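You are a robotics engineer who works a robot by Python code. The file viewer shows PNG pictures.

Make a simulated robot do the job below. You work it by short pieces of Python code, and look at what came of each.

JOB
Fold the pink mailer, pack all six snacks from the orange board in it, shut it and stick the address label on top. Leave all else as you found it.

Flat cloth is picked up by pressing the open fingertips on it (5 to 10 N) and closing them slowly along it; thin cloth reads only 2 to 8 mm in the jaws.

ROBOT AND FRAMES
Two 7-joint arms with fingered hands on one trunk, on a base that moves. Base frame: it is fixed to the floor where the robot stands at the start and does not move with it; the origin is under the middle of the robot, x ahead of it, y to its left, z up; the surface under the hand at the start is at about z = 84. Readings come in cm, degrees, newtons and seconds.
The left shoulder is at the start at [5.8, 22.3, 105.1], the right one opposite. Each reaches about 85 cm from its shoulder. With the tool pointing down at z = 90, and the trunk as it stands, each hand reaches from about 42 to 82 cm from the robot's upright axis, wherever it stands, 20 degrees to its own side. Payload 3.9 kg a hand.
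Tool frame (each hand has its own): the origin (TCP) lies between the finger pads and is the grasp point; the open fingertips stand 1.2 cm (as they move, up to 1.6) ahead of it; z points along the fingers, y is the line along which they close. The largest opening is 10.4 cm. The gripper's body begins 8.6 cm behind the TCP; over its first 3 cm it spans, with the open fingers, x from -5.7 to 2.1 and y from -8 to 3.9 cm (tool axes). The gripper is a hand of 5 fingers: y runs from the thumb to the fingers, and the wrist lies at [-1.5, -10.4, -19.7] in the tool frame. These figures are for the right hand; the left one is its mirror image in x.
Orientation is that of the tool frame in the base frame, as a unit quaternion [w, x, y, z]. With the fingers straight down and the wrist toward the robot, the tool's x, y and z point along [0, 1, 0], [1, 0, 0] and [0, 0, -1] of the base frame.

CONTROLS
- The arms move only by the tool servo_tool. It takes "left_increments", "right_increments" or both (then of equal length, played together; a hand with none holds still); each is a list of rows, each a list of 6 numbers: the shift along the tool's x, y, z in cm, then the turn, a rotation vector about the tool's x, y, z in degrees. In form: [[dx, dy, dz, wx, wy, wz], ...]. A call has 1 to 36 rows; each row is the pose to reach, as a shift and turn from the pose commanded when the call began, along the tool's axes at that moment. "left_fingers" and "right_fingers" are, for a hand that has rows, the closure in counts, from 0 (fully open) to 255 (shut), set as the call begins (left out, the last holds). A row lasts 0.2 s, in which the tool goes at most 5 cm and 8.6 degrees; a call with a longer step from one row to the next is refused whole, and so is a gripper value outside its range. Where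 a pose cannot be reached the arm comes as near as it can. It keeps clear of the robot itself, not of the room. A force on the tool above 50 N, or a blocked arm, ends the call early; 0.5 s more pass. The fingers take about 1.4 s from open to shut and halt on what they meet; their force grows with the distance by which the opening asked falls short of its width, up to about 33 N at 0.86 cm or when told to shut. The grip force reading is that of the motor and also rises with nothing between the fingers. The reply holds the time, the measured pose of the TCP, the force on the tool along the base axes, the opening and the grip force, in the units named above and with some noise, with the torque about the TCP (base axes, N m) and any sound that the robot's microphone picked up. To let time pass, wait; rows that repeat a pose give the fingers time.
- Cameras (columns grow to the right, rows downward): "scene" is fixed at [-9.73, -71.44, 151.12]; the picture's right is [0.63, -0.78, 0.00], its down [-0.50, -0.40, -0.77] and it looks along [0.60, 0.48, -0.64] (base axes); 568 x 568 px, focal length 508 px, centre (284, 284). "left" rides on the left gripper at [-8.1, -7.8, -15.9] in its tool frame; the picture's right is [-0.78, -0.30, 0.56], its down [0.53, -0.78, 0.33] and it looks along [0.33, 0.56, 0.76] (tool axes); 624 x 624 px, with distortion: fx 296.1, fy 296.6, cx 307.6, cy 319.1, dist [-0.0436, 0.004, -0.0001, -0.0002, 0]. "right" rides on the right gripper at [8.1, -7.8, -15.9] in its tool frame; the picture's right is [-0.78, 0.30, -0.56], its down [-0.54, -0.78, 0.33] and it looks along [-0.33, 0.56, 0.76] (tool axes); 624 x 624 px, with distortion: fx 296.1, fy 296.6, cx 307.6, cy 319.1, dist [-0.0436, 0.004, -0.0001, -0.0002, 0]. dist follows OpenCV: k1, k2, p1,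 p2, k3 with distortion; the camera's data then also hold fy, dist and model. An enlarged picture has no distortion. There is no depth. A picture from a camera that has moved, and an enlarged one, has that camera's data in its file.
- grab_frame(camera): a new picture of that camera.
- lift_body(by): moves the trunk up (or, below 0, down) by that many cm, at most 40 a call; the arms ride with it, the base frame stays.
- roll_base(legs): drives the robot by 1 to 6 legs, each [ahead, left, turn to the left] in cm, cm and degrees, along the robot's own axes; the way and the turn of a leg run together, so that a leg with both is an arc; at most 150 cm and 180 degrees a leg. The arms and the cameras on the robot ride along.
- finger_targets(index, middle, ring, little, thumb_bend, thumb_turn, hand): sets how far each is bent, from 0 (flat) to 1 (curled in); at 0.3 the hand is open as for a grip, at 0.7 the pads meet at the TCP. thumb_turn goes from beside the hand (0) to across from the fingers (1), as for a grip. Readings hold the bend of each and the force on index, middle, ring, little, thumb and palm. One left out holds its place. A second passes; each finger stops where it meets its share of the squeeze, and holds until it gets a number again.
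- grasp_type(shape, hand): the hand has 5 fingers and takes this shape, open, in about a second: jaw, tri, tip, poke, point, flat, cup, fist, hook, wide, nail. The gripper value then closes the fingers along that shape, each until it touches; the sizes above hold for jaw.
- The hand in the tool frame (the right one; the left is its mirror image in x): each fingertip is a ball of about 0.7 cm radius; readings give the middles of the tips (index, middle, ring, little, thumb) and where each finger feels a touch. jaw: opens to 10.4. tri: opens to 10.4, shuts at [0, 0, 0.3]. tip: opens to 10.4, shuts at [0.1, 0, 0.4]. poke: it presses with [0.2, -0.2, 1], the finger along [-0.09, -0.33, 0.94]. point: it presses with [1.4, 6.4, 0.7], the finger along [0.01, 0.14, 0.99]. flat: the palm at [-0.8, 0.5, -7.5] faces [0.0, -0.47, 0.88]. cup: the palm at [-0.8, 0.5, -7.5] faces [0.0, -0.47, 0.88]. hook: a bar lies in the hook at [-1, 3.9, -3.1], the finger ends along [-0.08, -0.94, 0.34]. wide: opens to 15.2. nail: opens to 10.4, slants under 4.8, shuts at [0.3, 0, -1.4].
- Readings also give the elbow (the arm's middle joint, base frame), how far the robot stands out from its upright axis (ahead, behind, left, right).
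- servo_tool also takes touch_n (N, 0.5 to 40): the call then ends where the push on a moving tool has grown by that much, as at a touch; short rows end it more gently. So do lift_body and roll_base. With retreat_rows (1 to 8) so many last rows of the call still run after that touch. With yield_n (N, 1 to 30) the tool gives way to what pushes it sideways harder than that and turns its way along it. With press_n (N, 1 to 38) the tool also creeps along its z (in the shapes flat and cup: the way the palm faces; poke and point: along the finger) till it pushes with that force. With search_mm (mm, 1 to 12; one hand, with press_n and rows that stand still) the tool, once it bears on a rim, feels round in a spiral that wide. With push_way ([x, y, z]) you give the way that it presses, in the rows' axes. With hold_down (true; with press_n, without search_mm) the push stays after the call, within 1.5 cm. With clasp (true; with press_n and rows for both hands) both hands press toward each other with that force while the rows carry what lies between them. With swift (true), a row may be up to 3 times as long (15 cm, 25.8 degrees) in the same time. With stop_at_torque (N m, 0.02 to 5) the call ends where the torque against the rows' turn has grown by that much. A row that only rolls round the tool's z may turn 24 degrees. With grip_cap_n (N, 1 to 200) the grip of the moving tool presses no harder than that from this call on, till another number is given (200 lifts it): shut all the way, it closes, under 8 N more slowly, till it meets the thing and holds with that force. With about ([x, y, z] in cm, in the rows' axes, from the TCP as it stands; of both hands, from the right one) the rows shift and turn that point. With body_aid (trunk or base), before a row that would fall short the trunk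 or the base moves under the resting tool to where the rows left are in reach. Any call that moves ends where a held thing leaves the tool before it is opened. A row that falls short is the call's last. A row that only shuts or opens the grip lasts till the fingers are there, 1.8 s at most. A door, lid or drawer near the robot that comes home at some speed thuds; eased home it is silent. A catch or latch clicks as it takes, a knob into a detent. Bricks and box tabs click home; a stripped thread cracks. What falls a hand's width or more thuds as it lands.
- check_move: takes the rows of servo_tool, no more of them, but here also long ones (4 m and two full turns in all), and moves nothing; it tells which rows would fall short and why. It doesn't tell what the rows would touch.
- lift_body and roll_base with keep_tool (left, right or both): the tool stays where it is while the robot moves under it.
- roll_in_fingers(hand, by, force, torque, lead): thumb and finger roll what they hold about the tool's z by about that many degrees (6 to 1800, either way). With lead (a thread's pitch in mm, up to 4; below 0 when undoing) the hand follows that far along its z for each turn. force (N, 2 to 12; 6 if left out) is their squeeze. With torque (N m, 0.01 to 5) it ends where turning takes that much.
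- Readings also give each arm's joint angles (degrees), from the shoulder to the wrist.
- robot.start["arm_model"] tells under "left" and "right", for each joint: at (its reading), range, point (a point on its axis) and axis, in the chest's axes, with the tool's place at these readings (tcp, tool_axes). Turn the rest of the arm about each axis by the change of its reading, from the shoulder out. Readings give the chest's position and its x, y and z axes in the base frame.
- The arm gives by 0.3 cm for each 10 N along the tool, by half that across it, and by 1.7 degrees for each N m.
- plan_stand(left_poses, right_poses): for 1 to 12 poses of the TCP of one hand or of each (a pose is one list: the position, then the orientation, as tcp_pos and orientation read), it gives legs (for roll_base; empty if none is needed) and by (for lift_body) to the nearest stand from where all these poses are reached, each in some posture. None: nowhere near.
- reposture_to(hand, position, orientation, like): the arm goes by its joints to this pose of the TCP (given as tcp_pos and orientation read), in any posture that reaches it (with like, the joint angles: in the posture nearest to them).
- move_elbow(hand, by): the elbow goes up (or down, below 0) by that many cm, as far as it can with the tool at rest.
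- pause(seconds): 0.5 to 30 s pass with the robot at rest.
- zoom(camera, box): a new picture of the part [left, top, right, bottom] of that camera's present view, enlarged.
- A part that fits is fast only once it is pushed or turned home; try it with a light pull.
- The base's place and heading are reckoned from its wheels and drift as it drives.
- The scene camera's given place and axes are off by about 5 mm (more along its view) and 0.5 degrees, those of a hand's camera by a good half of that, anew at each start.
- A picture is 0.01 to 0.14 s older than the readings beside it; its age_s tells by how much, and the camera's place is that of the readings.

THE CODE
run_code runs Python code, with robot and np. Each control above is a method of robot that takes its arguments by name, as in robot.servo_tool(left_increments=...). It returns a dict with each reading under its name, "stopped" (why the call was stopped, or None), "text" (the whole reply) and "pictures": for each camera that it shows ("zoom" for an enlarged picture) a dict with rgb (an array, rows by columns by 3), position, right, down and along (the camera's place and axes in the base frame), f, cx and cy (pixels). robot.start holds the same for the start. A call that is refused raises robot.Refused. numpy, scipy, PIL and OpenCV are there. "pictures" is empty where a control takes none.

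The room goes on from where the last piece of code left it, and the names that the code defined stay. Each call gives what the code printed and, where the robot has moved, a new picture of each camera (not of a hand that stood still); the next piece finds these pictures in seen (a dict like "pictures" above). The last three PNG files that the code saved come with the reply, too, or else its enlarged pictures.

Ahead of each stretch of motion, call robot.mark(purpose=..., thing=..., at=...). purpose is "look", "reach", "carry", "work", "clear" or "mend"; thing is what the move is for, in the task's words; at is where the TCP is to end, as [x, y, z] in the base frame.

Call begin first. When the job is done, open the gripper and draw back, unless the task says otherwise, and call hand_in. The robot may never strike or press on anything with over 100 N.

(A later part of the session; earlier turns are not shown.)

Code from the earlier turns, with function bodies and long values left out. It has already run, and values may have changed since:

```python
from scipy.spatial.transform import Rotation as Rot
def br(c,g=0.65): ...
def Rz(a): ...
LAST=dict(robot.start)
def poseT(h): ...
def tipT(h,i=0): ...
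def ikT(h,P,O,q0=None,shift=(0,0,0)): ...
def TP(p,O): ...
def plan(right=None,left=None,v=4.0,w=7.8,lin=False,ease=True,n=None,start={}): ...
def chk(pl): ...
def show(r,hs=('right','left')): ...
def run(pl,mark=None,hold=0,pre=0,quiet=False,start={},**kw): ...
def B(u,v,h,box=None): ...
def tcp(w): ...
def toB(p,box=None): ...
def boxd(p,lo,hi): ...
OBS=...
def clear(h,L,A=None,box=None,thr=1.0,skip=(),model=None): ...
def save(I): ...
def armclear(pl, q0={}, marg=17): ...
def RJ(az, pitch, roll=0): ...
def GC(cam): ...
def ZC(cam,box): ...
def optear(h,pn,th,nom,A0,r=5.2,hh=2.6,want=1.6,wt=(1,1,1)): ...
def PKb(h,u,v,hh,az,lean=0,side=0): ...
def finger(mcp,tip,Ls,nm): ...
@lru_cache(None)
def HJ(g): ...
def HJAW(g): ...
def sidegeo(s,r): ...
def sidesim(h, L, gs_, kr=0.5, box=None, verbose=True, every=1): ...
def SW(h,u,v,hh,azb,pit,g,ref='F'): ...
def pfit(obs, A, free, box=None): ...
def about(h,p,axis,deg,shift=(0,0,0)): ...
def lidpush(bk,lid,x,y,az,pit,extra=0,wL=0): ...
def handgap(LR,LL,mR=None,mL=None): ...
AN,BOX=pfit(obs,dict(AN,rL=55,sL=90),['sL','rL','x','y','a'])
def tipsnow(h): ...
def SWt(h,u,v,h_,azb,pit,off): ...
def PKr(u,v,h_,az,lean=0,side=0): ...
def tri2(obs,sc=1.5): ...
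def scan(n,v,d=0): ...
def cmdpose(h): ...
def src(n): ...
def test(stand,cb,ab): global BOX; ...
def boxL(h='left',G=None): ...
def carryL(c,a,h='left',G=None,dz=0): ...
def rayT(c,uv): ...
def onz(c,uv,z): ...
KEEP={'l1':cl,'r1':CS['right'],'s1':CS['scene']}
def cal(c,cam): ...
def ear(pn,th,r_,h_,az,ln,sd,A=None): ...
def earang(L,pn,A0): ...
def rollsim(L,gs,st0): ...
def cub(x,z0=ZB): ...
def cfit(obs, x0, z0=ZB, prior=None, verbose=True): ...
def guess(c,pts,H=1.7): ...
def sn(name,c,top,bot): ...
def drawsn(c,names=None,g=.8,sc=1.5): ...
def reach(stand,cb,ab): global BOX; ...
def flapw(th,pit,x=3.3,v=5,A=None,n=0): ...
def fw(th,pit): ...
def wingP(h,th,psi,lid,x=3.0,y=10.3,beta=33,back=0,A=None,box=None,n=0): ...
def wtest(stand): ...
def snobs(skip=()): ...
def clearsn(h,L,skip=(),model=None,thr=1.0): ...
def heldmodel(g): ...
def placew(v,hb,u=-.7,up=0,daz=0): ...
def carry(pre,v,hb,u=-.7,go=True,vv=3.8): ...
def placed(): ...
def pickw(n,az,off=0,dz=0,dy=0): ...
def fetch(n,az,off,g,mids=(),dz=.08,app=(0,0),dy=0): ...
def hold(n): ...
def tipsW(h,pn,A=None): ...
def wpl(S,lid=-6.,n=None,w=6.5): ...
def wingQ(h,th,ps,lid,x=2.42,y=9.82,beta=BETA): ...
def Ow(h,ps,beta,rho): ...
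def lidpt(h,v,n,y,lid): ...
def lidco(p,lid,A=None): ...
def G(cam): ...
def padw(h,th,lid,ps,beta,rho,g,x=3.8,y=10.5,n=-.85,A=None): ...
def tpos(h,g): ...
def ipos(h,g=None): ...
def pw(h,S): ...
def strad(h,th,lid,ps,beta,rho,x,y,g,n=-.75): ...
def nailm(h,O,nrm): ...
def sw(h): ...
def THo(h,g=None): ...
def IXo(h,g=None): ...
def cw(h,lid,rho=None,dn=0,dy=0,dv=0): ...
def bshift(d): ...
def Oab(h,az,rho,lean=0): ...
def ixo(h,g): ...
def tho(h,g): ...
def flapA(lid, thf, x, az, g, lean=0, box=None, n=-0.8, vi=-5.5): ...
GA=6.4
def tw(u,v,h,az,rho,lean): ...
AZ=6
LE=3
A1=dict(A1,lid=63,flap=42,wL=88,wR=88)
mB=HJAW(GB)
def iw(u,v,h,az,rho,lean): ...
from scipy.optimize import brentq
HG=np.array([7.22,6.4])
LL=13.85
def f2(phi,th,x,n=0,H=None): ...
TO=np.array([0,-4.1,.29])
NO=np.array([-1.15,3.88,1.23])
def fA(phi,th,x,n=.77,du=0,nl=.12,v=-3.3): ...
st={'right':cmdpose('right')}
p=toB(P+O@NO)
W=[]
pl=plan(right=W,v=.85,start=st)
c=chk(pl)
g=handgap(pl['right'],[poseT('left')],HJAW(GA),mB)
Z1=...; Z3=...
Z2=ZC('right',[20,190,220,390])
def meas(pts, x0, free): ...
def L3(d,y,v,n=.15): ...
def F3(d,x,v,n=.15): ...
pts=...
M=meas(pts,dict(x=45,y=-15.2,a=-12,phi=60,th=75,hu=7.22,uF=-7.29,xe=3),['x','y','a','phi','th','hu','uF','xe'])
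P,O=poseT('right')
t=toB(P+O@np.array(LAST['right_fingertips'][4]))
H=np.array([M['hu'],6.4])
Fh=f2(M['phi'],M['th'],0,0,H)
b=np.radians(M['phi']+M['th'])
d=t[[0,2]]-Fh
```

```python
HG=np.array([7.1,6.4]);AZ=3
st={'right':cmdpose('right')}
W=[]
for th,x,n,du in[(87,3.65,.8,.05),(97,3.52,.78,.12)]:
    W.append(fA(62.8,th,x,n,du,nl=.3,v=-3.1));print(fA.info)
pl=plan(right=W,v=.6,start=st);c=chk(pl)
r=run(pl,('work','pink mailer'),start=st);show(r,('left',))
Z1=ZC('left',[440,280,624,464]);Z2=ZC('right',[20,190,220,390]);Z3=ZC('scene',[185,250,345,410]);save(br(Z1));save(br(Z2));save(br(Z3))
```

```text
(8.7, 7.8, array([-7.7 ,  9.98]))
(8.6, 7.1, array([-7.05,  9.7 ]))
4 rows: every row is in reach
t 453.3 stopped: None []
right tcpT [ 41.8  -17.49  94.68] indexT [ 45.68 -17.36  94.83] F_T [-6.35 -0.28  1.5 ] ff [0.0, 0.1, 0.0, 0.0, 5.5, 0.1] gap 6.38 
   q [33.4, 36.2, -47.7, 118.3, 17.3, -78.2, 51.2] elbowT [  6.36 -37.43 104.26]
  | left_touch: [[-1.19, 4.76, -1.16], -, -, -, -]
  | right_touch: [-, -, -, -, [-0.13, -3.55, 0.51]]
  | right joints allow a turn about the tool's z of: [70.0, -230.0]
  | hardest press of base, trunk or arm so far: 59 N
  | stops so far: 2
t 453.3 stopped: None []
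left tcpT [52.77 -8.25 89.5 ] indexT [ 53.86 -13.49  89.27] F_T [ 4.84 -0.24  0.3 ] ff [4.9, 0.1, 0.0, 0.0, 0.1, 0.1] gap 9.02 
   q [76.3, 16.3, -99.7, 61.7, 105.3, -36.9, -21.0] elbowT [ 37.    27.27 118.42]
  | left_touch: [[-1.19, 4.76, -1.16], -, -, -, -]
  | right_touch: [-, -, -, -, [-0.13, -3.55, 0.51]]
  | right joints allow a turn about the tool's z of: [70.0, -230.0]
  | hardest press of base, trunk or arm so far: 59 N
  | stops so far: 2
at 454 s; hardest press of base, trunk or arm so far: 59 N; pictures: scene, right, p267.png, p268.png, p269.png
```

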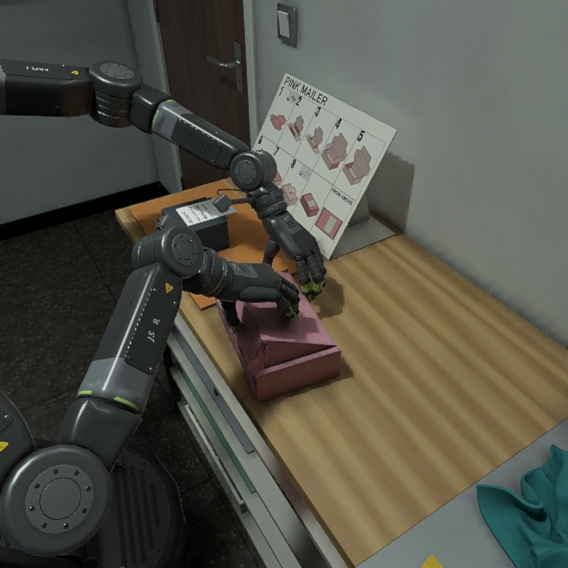

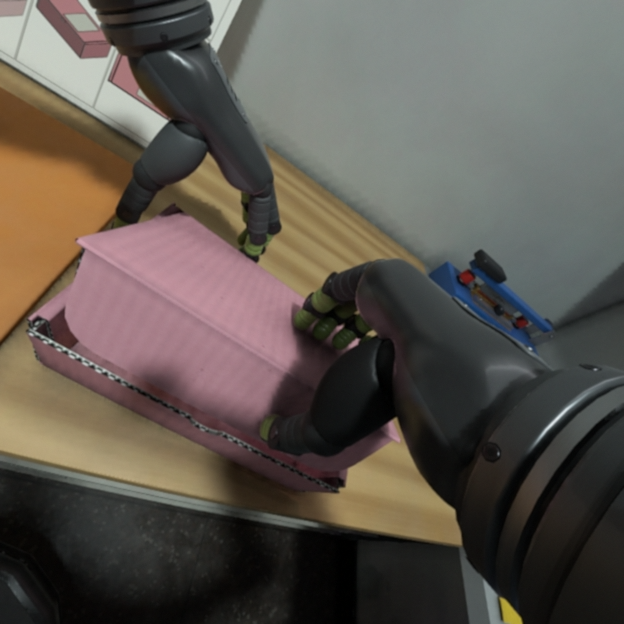

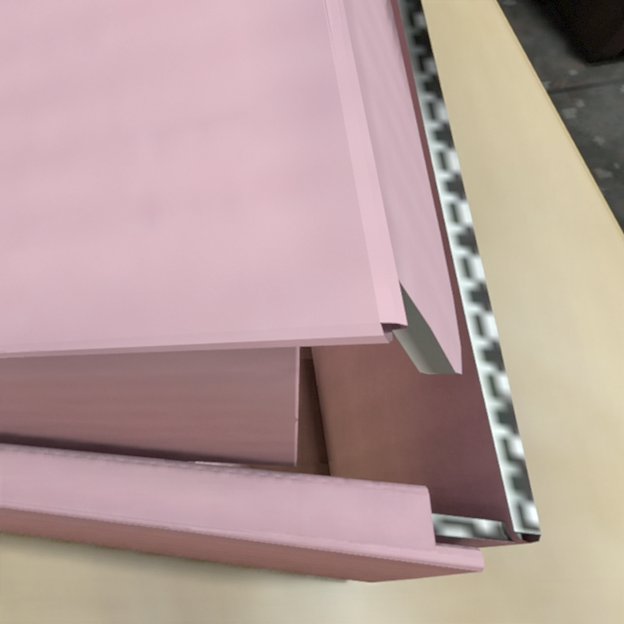

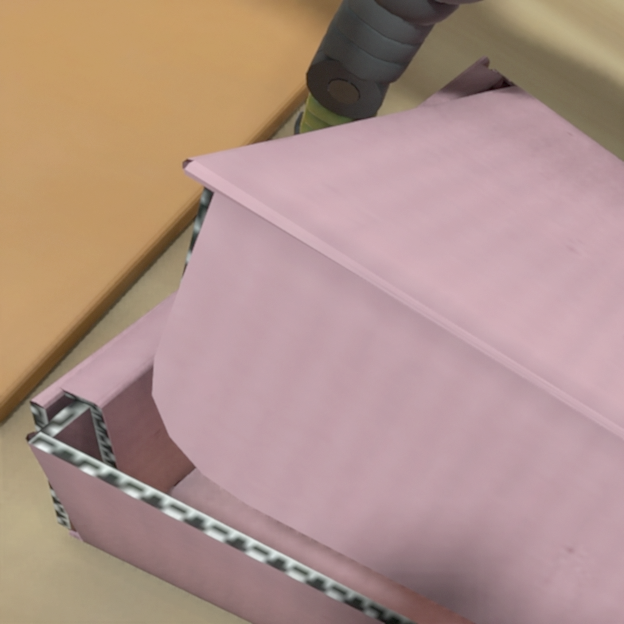

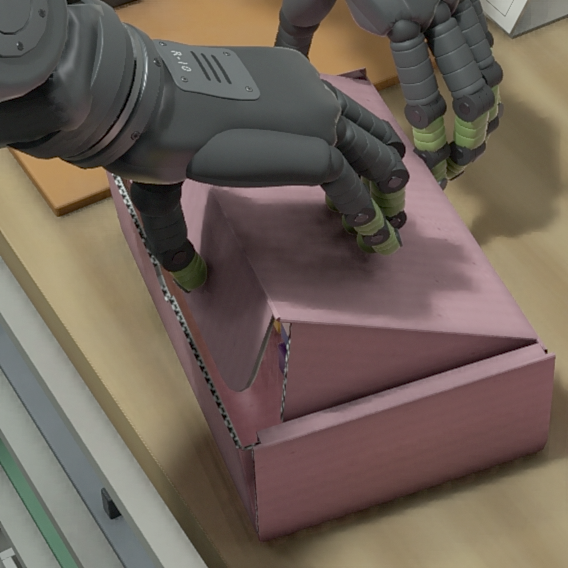

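```python
pts=[(Z1,(382,323),lambda d:L3(d,13.8,10.08)),(Z2,(194,158),lambda d:L3(d,13.8,10.08)),(Z1,(401,283),lambda d:F3(d,.1,9.58)),(Z2,(213,192),lambda d:F3(d,.1,9.58)),
(Z2,(475,624),lambda d:F3(d,d['fl'],d['v1'])),(Z2,(250,500),lambda d:F3(d,d['fl'],d['v2'])),(Z1,(440,205),lambda d:F3(d,d['fl'],d['v3'])),(Z1,(400,15),lambda d:F3(d,d['fl'],d['v4'])),(Z1,(461,373),lambda d:F3(d,d['xe'],9.55)),(Z1,(540,535),lambda d:[d['uF']-.24,10.86,6.5]),(Z2,(27,439),lambda d:[d['uF']-.24,10.86,6.5]),
(Z1,(404,0),lambda d:[d['uF'],d['v5'],6.5]),(Z2,(420,620),lambda d:[d['uF'],d['v6'],6.5]),
(Z2,(519,87),lambda d:L3(d,0,10.1)),(Z1,(482,549),lambda d:[-6.98,11.09,6.5]),(Z3,(273,316),lambda d:L3(d,13.8,-10.08)),(Z3,(537,339),lambda d:L3(d,0,-10.1)),(Z3,(260,539),lambda d:[-7.05,-11.2,0]),(Z3,(547,450),lambda d:[7.1,-11.2,0])]
M=meas(pts,dict(x=45.4,y=-15.2,a=-10,phi=62,th=97,hu=7.1,uF=-7.35,xe=3.8,fl=5.85,v1=1,v2=6,v3=6,v4=2,v5=2,v6=2),['x','y','a','phi','th','hu','uF','xe','fl','v1','v2','v3','v4','v5','v6'])
BOX={'c':np.array([M['x'],M['y'],84.15]),'a':M['a']}
def rep():
    P,O=poseT('right');t=toB(P+O@np.array(LAST['right_fingertips'][4]));print('thumb',t.round(2),'cmd',toB(cmdpose('right')[0]+cmdpose('right')[1]@TO).round(2))
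    H=np.array([M['hu'],6.4]);Fh=f2(M['phi'],M['th'],0,0,H);b=np.radians(M['phi']+M['th']);d=t[[0,2]]-Fh;tp=f2(M['phi'],M['th'],M['fl'],.15,H)
    print('x,n',d@[-np.sin(b),np.cos(b)],d@[np.cos(b),np.sin(b)],'tip',tp,'r',np.linalg.norm(tp-H),'wall r',M['hu']-M['uF'])
rep()
```

```text
{'x': 45.41, 'y': -15.35, 'a': -10.09, 'phi': 63.11, 'th': 97.99, 'hu': 7.13, 'uF': -7.38, 'xe': 4.32, 'fl': 5.51, 'v1': 2.83, 'v2': 7.33, 'v3': 7.21, 'v4': 4.43, 'v5': 3.64, 'v6': 3.71} [0.15 0.06 0.19 0.1  0.05 0.06 0.01 0.02 0.04 0.08 0.09 0.13 0.11 0.16 0.16 0.03 0.11 0.15 0.28]
thumb [-7.25 -2.88  9.58] cmd [-7.08 -2.83  9.74]
x,n 3.581346948042868 0.926459698714838 tip [-7.14  7.5 ] r 14.32109279962894 wall r 14.51366432148929
at 454 s; hardest press of base, trunk or arm so far: 59 N; pictures: scene
```

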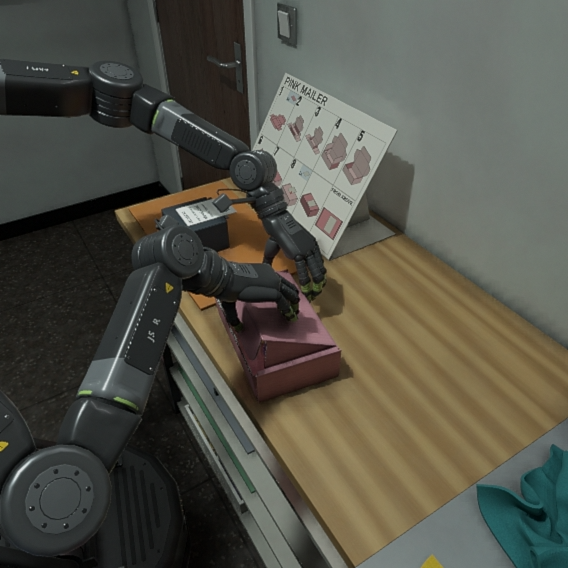

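```python
st={'right':cmdpose('right')};P,O=st['right']
def rotH(P,O,deg,du=0,H=None):
    H=H or (M['hu'],6.4);c=B(H[0],0,H[1]);R=Rot.from_rotvec(-Rz(BOX['a'])[:,1]*np.radians(deg)).as_matrix()
    return TP(c+R@(P-c)+Rz(BOX['a'])[:,0]*du,R@O)
W=[rotH(P,O,4.2,.04),rotH(P,O,8.4,.06)]
print([toB(w[0]+w[1]@TO).round(2) for w in W])
pl=plan(right=W,v=.6,start=st,n=5);c=chk(pl);armclear(pl)
r=run(pl,('work','pink mailer'),start=st);show(r,('left',))
Z1=ZC('left',[440,280,624,464]);Z2=ZC('right',[0,190,330,520]);Z3=ZC('scene',[185,250,345,410]);save(br(Z1));save(br(Z2));save(br(Z3))
```

```text
[array([-7.25, -2.83,  8.69]), array([-7.36, -2.83,  7.63])]
5 rows: every row is in reach
right arm gap (9.4, 'cabinet', 4, np.float64(0.0)) elbow z [103, 103, 103, 103, 102] q [ 27.  38. -49. 120.   4. -70.  56.] err 0.0
t 455.2 stopped: None []
right tcpT [ 41.44 -17.43  93.26] indexT [ 45.41 -17.39  94.05] F_T [-4.48 -1.12  2.1 ] ff [0.1, 0.1, 0.0, 0.0, 3.7, 0.0] gap 6.38 
   q [26.4, 37.5, -49.0, 120.4, 3.4, -70.1, 55.7] elbowT [  3.55 -37.3  102.66]
  | left_touch: [[-1.2, 4.76, -1.04], -, -, -, -]
  | right_touch: [-, -, -, -, [0.0, -3.23, 0.56]]
  | right joints allow a turn about the tool's z of: [80.0, -250.0]
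  | hardest press of base, trunk or arm so far: 59 N
  | stops so far: 2
t 455.2 stopped: None []
left tcpT [52.78 -8.24 89.49] indexT [ 53.86 -13.48  89.26] F_T [4.61 0.42 0.5 ] ff [4.5, 0.0, 0.1, 0.1, 0.0, 0.1] gap 8.94 
   q [76.3, 16.3, -99.8, 61.7, 105.3, -36.9, -21.0] elbowT [ 37.    27.27 118.42]
  | left_touch: [[-1.2, 4.76, -1.04], -, -, -, -]
  | right_touch: [-, -, -, -, [0.0, -3.23, 0.56]]
  | right joints allow a turn about the tool's z of: [80.0, -250.0]
  | hardest press of base, trunk or arm so far: 59 N
  | stops so far: 2
at 455 s; hardest press of base, trunk or arm so far: 59 N; pictures: scene, right, p270.png, p271.png, p272.png
```

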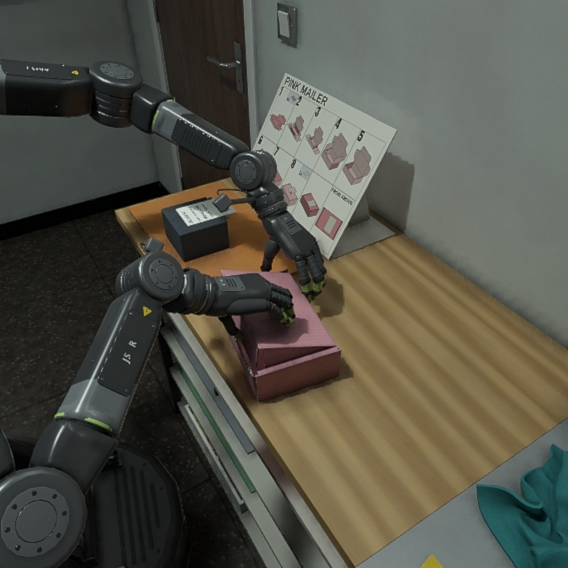

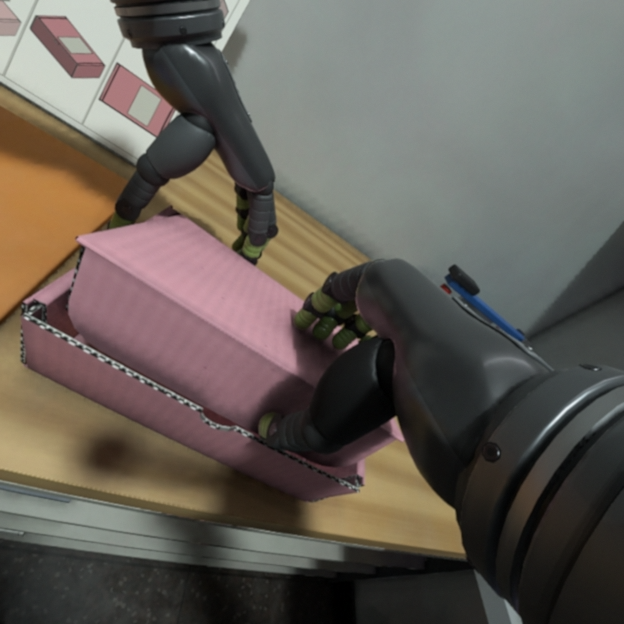

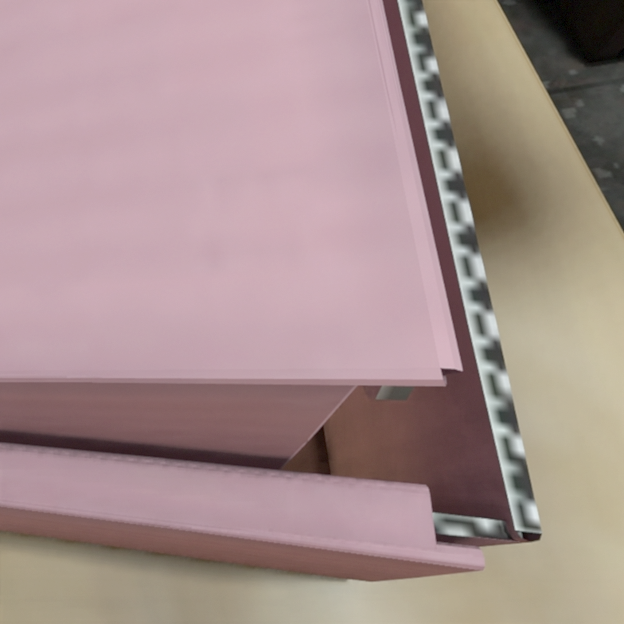

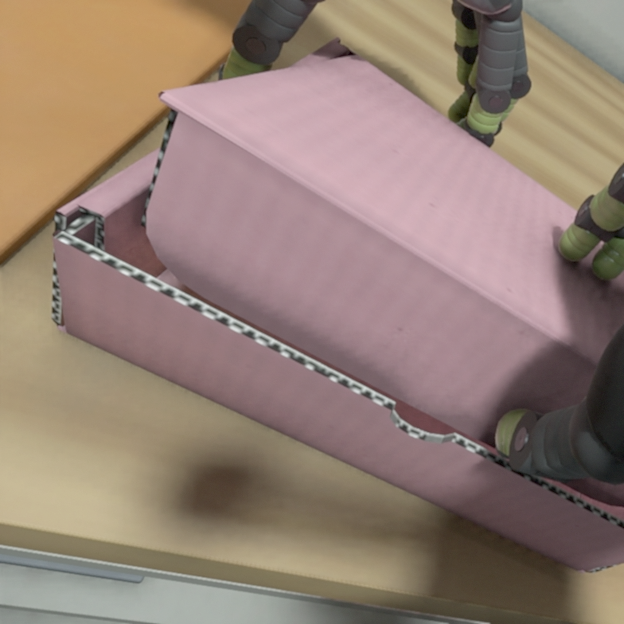

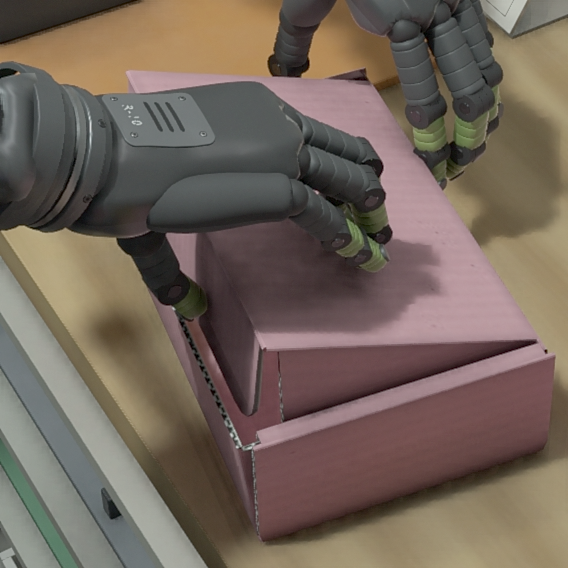

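```python
pts=[(Z1,(441,369),lambda d:L3(d,13.8,10.08)),(Z2,(166,92),lambda d:L3(d,13.8,10.08)),(Z2,(177,112),lambda d:F3(d,.1,9.58)),
(Z2,(185,283),lambda d:F3(d,d['fl'],d['v1'])),(Z2,(470,440),lambda d:F3(d,d['fl'],d['v2'])),(Z1,(413,390),lambda d:F3(d,d['xe'],9.55)),(Z1,(540,535),lambda d:[d['uF']-.24,10.86,6.5]),(Z2,(56,237),lambda d:[d['uF']-.24,10.86,6.5]),
(Z2,(354,54),lambda d:L3(d,0,10.1)),(Z3,(262,347),lambda d:L3(d,13.8,-10.08)),(Z3,(537,340),lambda d:L3(d,0,-10.1))]
M=meas(pts,dict(M,phi=71,v2=-1,v1=7),['phi','th','hu','xe','v1','v2']);rep()
HG=np.array([M['hu'],6.4])
st={'right':cmdpose('right')};P,O=st['right']
def lid2(p,phi): 
    p=toB(p);a=np.radians(phi);d=p[[0,2]]-HG;return np.array([d@[-np.sin(a),np.cos(a)],d@[np.cos(a),np.sin(a)],p[1]])
print('nail y,n,v',lid2(P+O@NO,M['phi']).round(2))
def nA(phi,y,hT,v,n=.12):
    a=np.radians(phi);t=HG+y*np.array([-np.sin(a),np.cos(a)])+n*np.array([np.cos(a),np.sin(a)]);N=B(t[0],v,t[1])
    rho=brentq(lambda r:toB(N+Oab('right',AZ,r,LE)@(TO-NO))[2]-hT,-30,40);O=Oab('right',AZ,rho,LE);print(phi,round(rho,1),'thumb',toB(N+O@(TO-NO)).round(2));return (N,O,NO)
vN=lid2(P+O@NO,M['phi'])[2]
W=[nA(ph,y,hT,vN) for ph,y,hT in[(74,7.45,7.7),(79,7.85,7.65),(86,8.1,7.6),(93,8.2,7.5)]]
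pl=plan(right=W,v=.55,w=4,start=st);c=chk(pl);armclear(pl);handgap(pl['right'],[poseT('left')],HJAW(GA),mB)
```

```text
{'x': 45.41, 'y': -15.35, 'a': -10.09, 'phi': 69.27, 'th': 103.67, 'hu': 6.99, 'uF': -7.38, 'xe': 3.98, 'fl': 5.51, 'v1': 8.17, 'v2': -1.73, 'v3': 7.21, 'v4': 4.43, 'v5': 3.64, 'v6': 3.71} [0.1  0.05 0.12 0.11 0.13 0.03 0.09 0.08 0.21 0.13 0.17]
thumb [-7.16 -2.88  7.74] cmd [-7.39 -2.75  7.54]
x,n 3.680856079656312 0.7529569063468284 tip [-6.79  5.85] r 13.790237621432894 wall r 14.368800660123746
nail y,n,v [ 6.9   0.1  -3.55]
74 13.3 thumb [-8.18 -2.87  7.7 ]
79 9.7 thumb [-8.77 -2.87  7.65]
86 3.4 thumb [-9.15 -2.87  7.6 ]
93 -2.9 thumb [-9.17 -2.87  7.5 ]
8 rows: every row is in reach
right arm gap (9.5, 'cabinet', 0, np.float64(0.0)) elbow z [102, 103, 103, 103, 103, 103, 104, 104] q [ 34.  35. -48. 114.  27. -82.  49.] err 0.0
hand-hand gap (7.4, 'cam', 'cam', 7)
at 455 s; hardest press of base, trunk or arm so far: 59 N; pictures: scene
```

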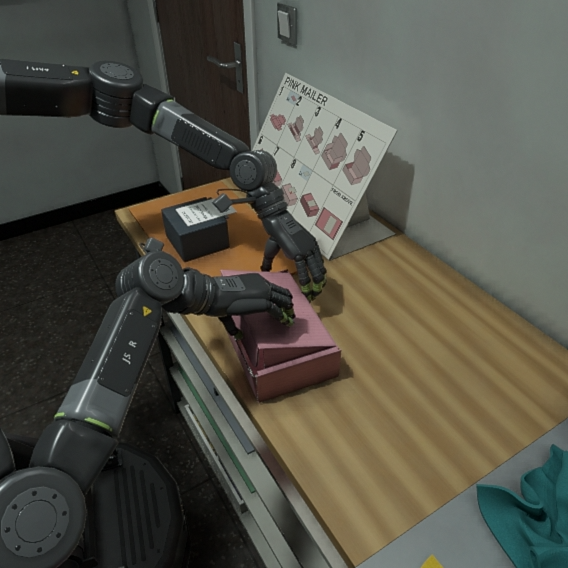

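```python
W=[nA(ph,y,hT,vN) for ph,y,hT in[(74,7.2,7.65),(79,7.8,7.65),(86,8.2,7.6),(93,8.3,7.5)]]
pl=plan(right=W,v=.55,w=4,start=st)
r=run(pl,('work','pink mailer'),start=st,hold=2);show(r,('left',))
Z1=ZC('left',[440,280,624,464]);Z2=ZC('right',[0,190,330,520]);Z3=ZC('scene',[185,250,345,410]);save(br(Z1));save(br(Z2));save(br(Z3))
```

```text
74 13.1 thumb [-7.94 -2.87  7.65]
79 9.6 thumb [-8.72 -2.87  7.65]
86 3.5 thumb [-9.25 -2.87  7.6 ]
93 -3.0 thumb [-9.27 -2.87  7.5 ]
t 458.0 stopped: None []
right tcpT [ 40.02 -17.08  91.77] indexT [ 44.03 -16.99  91.21] F_T [-2.7   1.08  3.1 ] ff [0.0, 4.1, 0.0, 0.0, 0.1, 0.0] gap 6.18 
   q [35.1, 35.4, -48.4, 113.9, 26.9, -81.9, 49.1] elbowT [  7.39 -37.28 104.38]
  | left_mean force: [-0.1, -0.08, 0.28]
  | right_mean force: [-0.07, 0.17, 4.17]
  | right_touch: [-, [-1.42, 3.34, 1.1], -, -, -]
  | right joints allow a turn about the tool's z of: [50.0, -210.0]
  | hardest press of base, trunk or arm so far: 59 N
  | stops so far: 2
t 458.0 stopped: None []
left tcpT [52.44 -8.15 89.28] indexT [ 53.47 -13.41  89.05] F_T [0.34 0.54 0.4 ] ff [0.1, 0.1, 0.1, 0.0, 0.1, 0.1] gap 9.01 
   q [76.2, 16.2, -99.6, 61.8, 105.5, -37.1, -21.6] elbowT [ 36.92  27.62 118.19]
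  | left_mean force: [-0.1, -0.08, 0.28]
  | right_mean force: [-0.07, 0.17, 4.17]
  | right_touch: [-, [-1.42, 3.34, 1.1], -, -, -]
  | right joints allow a turn about the tool's z of: [50.0, -210.0]
  | hardest press of base, trunk or arm so far: 59 N
  | stops so far: 2
at 458 s; hardest press of base, trunk or arm so far: 59 N; pictures: scene, right, p273.png, p274.png, p275.png
```

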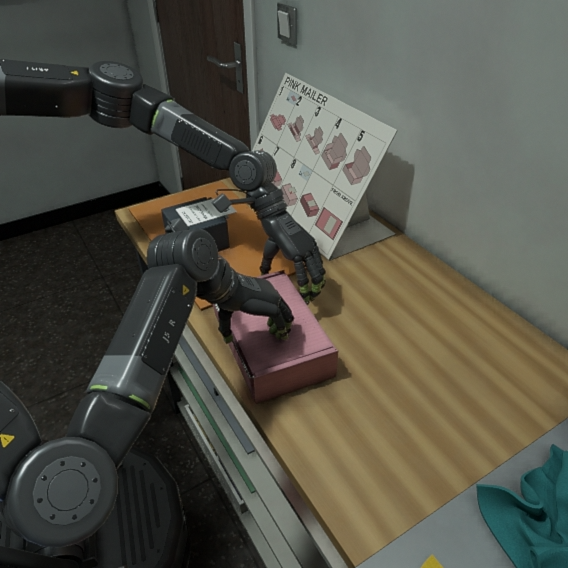

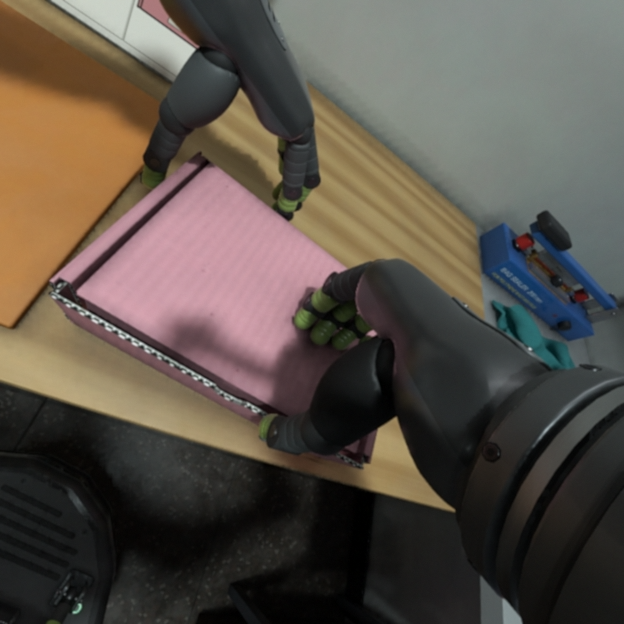

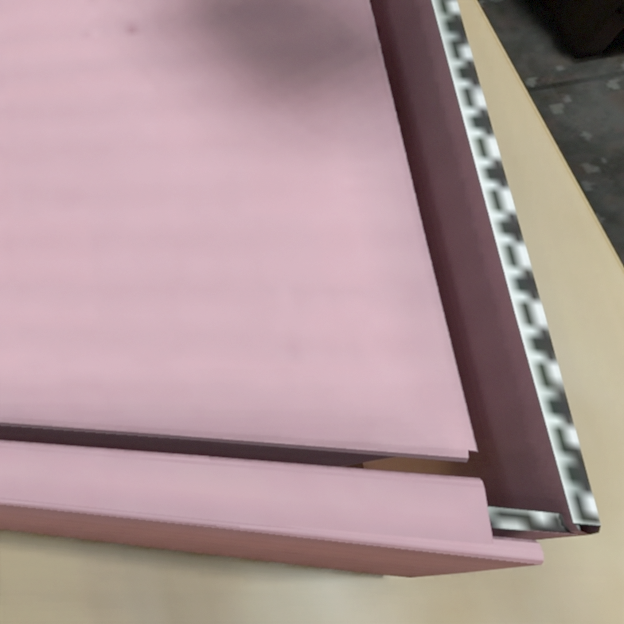

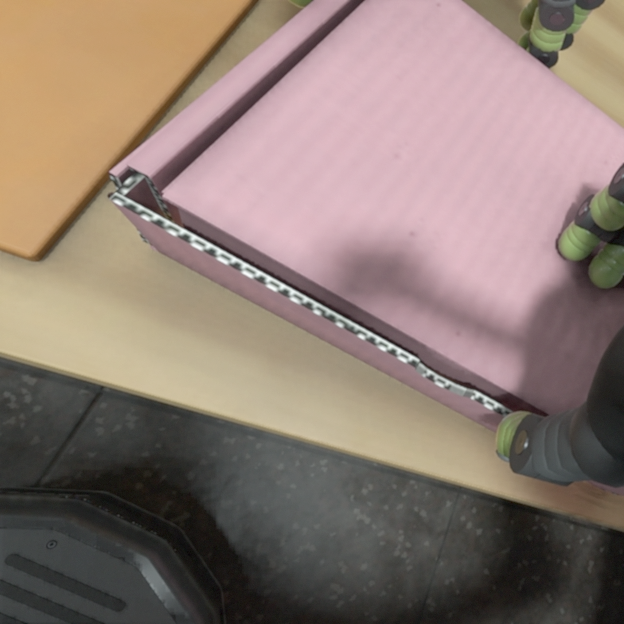

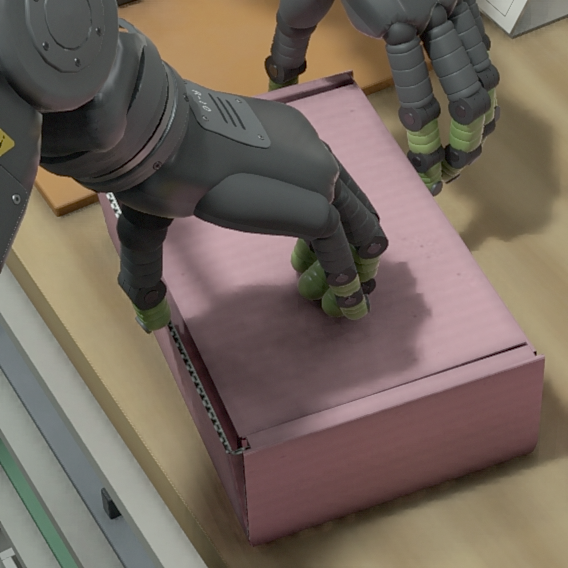

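```python
save(br(KEEP['l7']));save(br(KEEP['l7z']));save(br(ZC('scene',[150,180,260,290])))
```

```text
at 458 s; hardest press of base, trunk or arm so far: 59 N; pictures: p276.png, p277.png, p278.png
```

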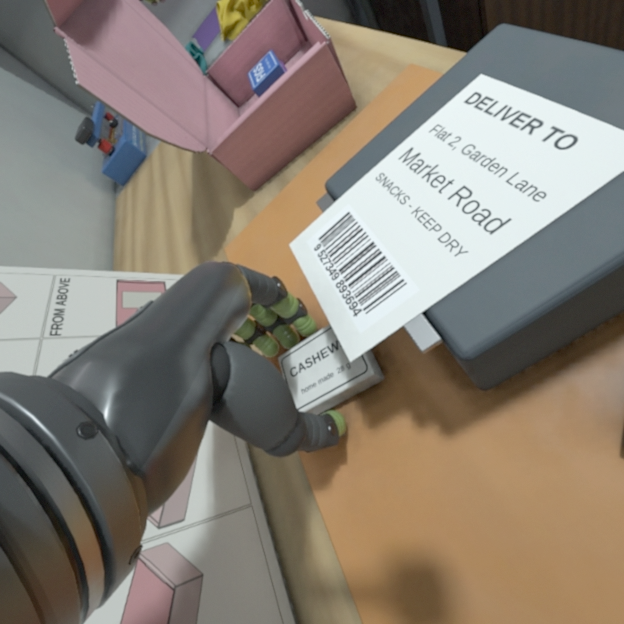

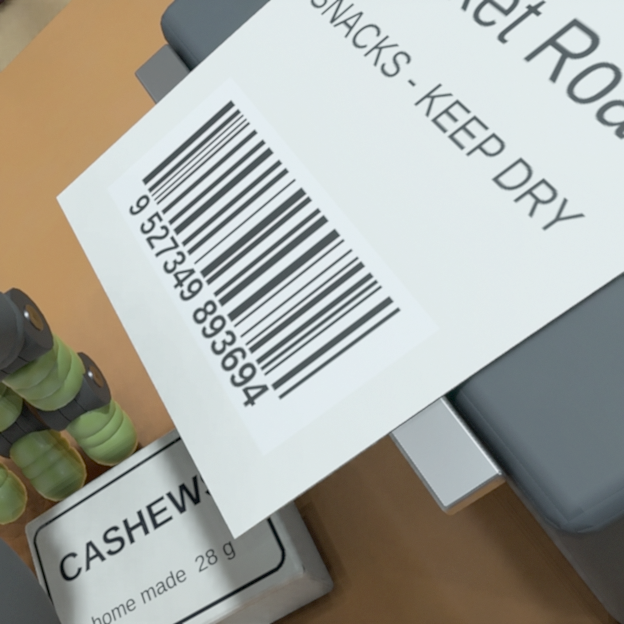

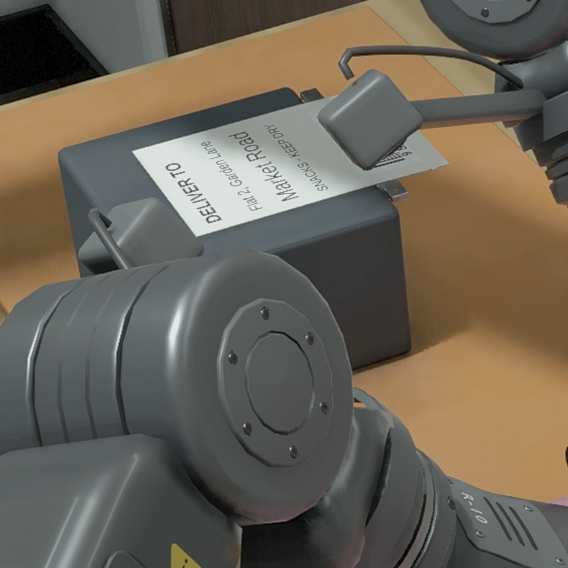

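```python
print([l for l in r['text'].split('\n') if l.startswith(('stands','trunk','robot x','chest'))])
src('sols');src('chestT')
PO=np.array([0,-.15,.33])
def pickL(p,az=-96,back=0,dz=0): 
    O=RJ(az,p);return (np.array([54.15,22.1,92.15+dz])-O[:,2]*back,O,PO)
def placeL(p,a=0,c=(46.2,-16.6),h=1.8):
    O=RJ(-93+a,p);return (np.array([c[0],c[1],90.75+h])+Rz(a)@np.array([4.4,2.2,0]),O,PO)
for dz in(0,-6,-12,-18):
  for p in(30,38):
    print('== trunk',dz,'pitch',p)
    for w in(pickL(p),placeL(p)):
        P,O=tcp(w);q,e,el,wr=ikT('left',P,O,np.array([50,30,-70,60,90,-60,-20.]),(0,0,dz))
        gap_=min((boxd(el+t*(wr-el),lo,hi)-(7.5-2*t),on) for t in np.linspace(0,1,11) for on,(lo,hi) in OBS.items())
        print('  ',q.round(0),'e%.1f'%e,el.round(0),wr.round(0),'%.1f %s'%gap_)
```

```text
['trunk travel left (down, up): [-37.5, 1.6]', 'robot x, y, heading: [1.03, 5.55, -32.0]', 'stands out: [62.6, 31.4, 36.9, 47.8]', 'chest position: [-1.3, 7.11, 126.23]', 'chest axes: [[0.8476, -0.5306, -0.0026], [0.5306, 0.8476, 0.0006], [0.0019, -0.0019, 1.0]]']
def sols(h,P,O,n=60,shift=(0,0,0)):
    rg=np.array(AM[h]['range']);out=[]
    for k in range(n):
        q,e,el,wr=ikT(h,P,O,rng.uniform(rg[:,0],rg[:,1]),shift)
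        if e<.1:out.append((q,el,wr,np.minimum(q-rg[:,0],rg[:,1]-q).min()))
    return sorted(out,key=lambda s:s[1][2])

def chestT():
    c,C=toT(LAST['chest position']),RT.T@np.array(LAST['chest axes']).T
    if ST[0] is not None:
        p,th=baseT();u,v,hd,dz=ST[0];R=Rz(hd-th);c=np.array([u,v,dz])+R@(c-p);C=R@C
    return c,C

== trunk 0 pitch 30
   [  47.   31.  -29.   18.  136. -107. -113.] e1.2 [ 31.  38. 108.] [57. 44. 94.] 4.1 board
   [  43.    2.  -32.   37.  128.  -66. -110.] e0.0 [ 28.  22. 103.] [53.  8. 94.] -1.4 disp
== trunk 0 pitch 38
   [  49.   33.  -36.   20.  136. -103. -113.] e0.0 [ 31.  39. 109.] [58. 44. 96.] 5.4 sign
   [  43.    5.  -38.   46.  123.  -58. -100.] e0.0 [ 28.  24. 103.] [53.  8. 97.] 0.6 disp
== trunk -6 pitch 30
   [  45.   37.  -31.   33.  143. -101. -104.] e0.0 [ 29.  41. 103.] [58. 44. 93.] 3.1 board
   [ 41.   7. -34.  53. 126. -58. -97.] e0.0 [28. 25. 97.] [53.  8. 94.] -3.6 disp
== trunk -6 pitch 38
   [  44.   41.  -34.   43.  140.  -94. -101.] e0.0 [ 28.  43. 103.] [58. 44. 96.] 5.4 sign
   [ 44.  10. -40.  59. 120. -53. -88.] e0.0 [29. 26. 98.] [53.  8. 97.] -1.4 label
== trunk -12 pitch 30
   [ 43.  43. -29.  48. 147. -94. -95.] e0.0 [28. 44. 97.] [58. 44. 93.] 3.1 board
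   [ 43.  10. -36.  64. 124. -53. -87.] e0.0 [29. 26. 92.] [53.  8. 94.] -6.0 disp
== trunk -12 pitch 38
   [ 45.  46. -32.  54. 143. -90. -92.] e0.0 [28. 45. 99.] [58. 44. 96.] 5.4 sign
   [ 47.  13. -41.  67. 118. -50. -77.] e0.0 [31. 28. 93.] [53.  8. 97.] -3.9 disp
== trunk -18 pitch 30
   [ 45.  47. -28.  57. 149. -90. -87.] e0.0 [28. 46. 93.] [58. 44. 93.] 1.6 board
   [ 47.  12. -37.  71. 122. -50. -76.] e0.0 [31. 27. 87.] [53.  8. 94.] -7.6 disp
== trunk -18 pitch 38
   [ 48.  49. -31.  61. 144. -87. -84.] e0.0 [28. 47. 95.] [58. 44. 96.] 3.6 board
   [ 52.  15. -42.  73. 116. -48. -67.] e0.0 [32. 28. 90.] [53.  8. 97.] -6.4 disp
at 458 s; hardest press of base, trunk or arm so far: 59 N; pictures: none, as the robot has not moved
```

```python
def pickL(p,az=-90,back=0,dz=0,u=54.35,v=21.9): 
    O=RJ(az,p);return (np.array([u,v,92.15+dz])-np.array([O[0,2],O[1,2],0])/np.hypot(O[0,2],O[1,2])*back,O,PO)
P,O=poseT('left')
for az,p in[(-90,34),(-90,30),(-88,38),(-93,36)]:
    W=[TP(P+np.array([0,0,4]),O),TP([54,8,100],RJ(-76,72)),TP([54.5,23,99],RJ(-84,50)),pickL(p+3,az,6.0,1.5),pickL(p,az,3),pickL(p,az)]
    pl=plan(left=W,v=4.0);print(az,p);c=chk(pl);armclear(pl,marg=10);clear('left',pl['left'],AN,BOX,1.0,model=HJAW(3.2),skip=('lid','flap','wL','wR'))
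```

```text
-90 34
15 rows: every row is in reach
left arm gap (4.6, 'board', 14, np.float64(1.0)) elbow z [119, 121, 122, 122, 122, 121, 119, 118, 116, 115, 112, 110, 109, 108, 107] q [  44.   38.  -46.   30.  154.  -93. -114.] err 0.0
left clear<1: {'mtip/Bk': (-0.2, 0), 'ttip/rL': (-0.2, 0), 'ttip/sL': (0.0, 0), 'ttip/eBL': (0.2, 0), 'itip/Bk': (0.6, 0), 'td/label': (0.7, 14), 'td/sL': (0.8, 0), 'td/rL': (0.8, 0), 'ttip/label': (0.8, 14), 'tip2/disp': (0.8, 14), 'tp/disp': (0.8, 14), 'mdip/Bk': (0.9, 0), 'itip/label': (0.9, 13), 'mtip/label': (0.9, 14), 'tip2/label': (0.9, 14)}
-90 30
15 rows: left hand would fall short: row 13 (row 13: the arm is stretched; short by 0.6 cm and 1.0 degrees; another posture of the arm reaches the last pose; with body_aid the robot looks for a place from which the rows are in reach)
left arm gap (3.0, 'board', 14, np.float64(1.0)) elbow z [119, 121, 122, 122, 122, 120, 119, 117, 116, 114, 111, 109, 108, 108, 107] q [  46.   34.  -45.   21.  154. -100. -116.] err 0.0
left clear<1: {'ttip/rL': (-0.2, 0), 'mtip/Bk': (-0.1, 0), 'ttip/sL': (0.1, 0), 'ttip/eBL': (0.3, 0), 'itip/Bk': (0.6, 0), 'tip2/disp': (0.8, 14), 'td/label': (0.8, 14), 'tp/disp': (0.8, 14), 'mdip/Bk': (0.9, 0), 'td/sL': (0.9, 0), 'td/rL': (0.9, 0), 'ttip/label': (0.9, 13), 'itip/label': (1.0, 14), 'mtip/label': (1.0, 14)}
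-88 38
15 rows: every row is in reach
left arm gap (6.2, 'board', 14, np.float64(1.0)) elbow z [119, 121, 122, 122, 122, 121, 119, 118, 116, 115, 112, 110, 109, 108, 108] q [  41.   43.  -47.   41.  154.  -85. -111.] err 0.0
left clear<1: {'ttip/rL': (-0.3, 0), 'mtip/Bk': (-0.2, 0), 'ttip/sL': (0.0, 0), 'ttip/eBL': (0.2, 0), 'td/label': (0.5, 14), 'itip/Bk': (0.6, 0), 'tip2/disp': (0.6, 14), 'ttip/label': (0.7, 14), 'tp/disp': (0.7, 14), 'td/sL': (0.8, 0), 'td/rL': (0.8, 0), 'itip/label': (0.8, 13), 'mtip/label': (0.8, 14), 'tip2/label': (0.8, 14), 'mdip/Bk': (0.9, 0), 'td/disp': (0.9, 13)}
-93 36
15 rows: left hand would fall short: row 13 (row 13: the arm is stretched; short by 0.3 cm and 0.0 degrees; another posture of the arm reaches the last pose; with body_aid the robot looks for a place from which the rows are in reach)
left arm gap (5.4, 'board', 14, np.float64(1.0)) elbow z [119, 121, 122, 122, 122, 121, 119, 118, 116, 115, 112, 111, 110, 109, 108] q [  48.   36.  -52.   25.  154.  -97. -115.] err 0.0
left clear<1: {'ttip/rL': (-0.3, 0), 'mtip/Bk': (-0.2, 0), 'ttip/sL': (0.0, 0), 'ttip/eBL': (0.2, 0), 'itip/Bk': (0.6, 0), 'td/label': (0.6, 14), 'td/sL': (0.8, 0), 'td/rL': (0.8, 0), 'mtip/label': (0.8, 13), 'ttip/label': (0.8, 14), 'mdip/Bk': (0.9, 0), 'itip/label': (0.9, 14), 'tip2/label': (0.9, 14), 'tip2/disp': (1.0, 14)}
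at 458 s; hardest press of base, trunk or arm so far: 59 N; pictures: scene
```

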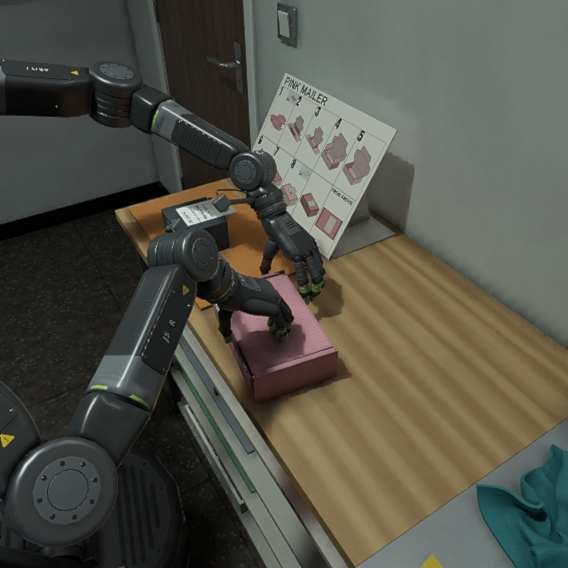

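```python
pts=[(Z1,(466,451),lambda d:L3(d,13.8,10.08)),(Z2,(166,190),lambda d:L3(d,13.8,10.08)),(Z1,(599,526),lambda d:[d['uF']-.24,10.86,6.5]),(Z2,(108,197),lambda d:[d['uF']-.24,10.86,6.5]),(Z1,(542,545),lambda d:[-6.98,11.09,6.5]),
(Z2,(500,408),lambda d:[d['uF']-.12,d['v1'],6.5]),(Z3,(527,345),lambda d:L3(d,0,-10.1)),(Z3,(251,543),lambda d:[-7.05,-11.2,0]),(Z3,(537,452),lambda d:[7.1,-11.2,0])]
M=meas(pts,dict(M,phi=90,v1=-2,x=44.8),['x','y','a','phi','hu','uF','v1'])
BOX={'c':np.array([M['x'],M['y'],84.15]),'a':M['a']};HG=np.array([M['hu'],6.4])
AS=dict(A1,lid=90,Bk=90,flap=88,wL=88,wR=88,F=86);AN=dict(AS)
st={'right':cmdpose('right')};P,O=st['right'];print(toB(P+O@TO).round(2),toB(P+O@NO).round(2),toB(tipT('left')).round(2))
vT=toB(P+O@TO)[1]
W=[(B(-9.0,vT,7.2),Oab('right',AZ,6,LE),TO),(B(-8.9,vT,5.2),Oab('right',AZ,22,LE),TO)]
pl=plan(right=W,v=1.2,w=6,start=st);c=chk(pl);armclear(pl);g=handgap(pl['right'],[poseT('left')],HJAW(GA),mB)
print([toB(P+O@NO).round(1).tolist() for P,O in pl['right']]);clear('right',pl['right'][1:],AS,BOX,1.0,model=HJAW(GA))
if 'every row' in c['text'] and g>3:
    r=run(pl,('clear','pink mailer'),start=st)
    Z1=ZC('left',[440,280,624,464]);Z2=ZC('right',[0,130,330,460]);Z3=ZC('scene',[185,250,345,410]);save(br(Z1));save(br(Z2));save(br(Z3))
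```

```text
{'x': 44.94, 'y': -15.2, 'a': -9.33, 'phi': 91.49, 'th': 103.67, 'hu': 7.13, 'uF': -7.45, 'xe': 3.98, 'fl': 5.51, 'v1': -2.2, 'v2': -1.73, 'v3': 7.21, 'v4': 4.43, 'v5': 3.64, 'v6': 3.71} [0.07 0.03 0.09 0.03 0.14 0.07 0.19 0.12 0.25]
[-8.77 -2.88  7.48] [-0.81 -3.65  6.12] [8.13 3.15 4.9 ]
6 rows: every row is in reach
right arm gap (6.7, 'cabinet', 5, np.float64(0.0)) elbow z [104, 103, 103, 102, 102, 102] q [ 19.  40. -51. 122.  -7. -62.  60.] err 0.0
hand-hand gap (8.3, 'cam', 'cam', 0)
[[-0.9, -3.6, 6.5], [-0.9, -3.6, 7.0], [-0.9, -3.5, 7.4], [-1.0, -3.5, 7.4], [-1.1, -3.5, 7.4], [-1.1, -3.6, 7.3]]
right clear<1: {'ttip/F': (0.5, 2), 'mtip/lid': (0.7, 0), 'itip/lid': (0.8, 0), 'rtip/lid': (1.0, 0)}
t 459.6 stopped: None []
right tcpT [ 39.33 -17.03  91.1 ] indexT [ 43.22 -16.88  92.22] F_T [0.43 0.89 0.3 ] ff [0.1, 0.0, 0.0, 0.0, 0.0, 0.0] gap 6.35 
   q [19.0, 40.0, -49.7, 122.2, -6.5, -62.5, 59.5] elbowT [  0.14 -37.59 102.  ]
  | right joints allow a turn about the tool's z of: [90.0, -70.0]
  | hardest press of base, trunk or arm so far: 59 N
  | stops so far: 2
at 460 s; hardest press of base, trunk or arm so far: 59 N; pictures: scene, right, p279.png, p280.png, p281.png
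```

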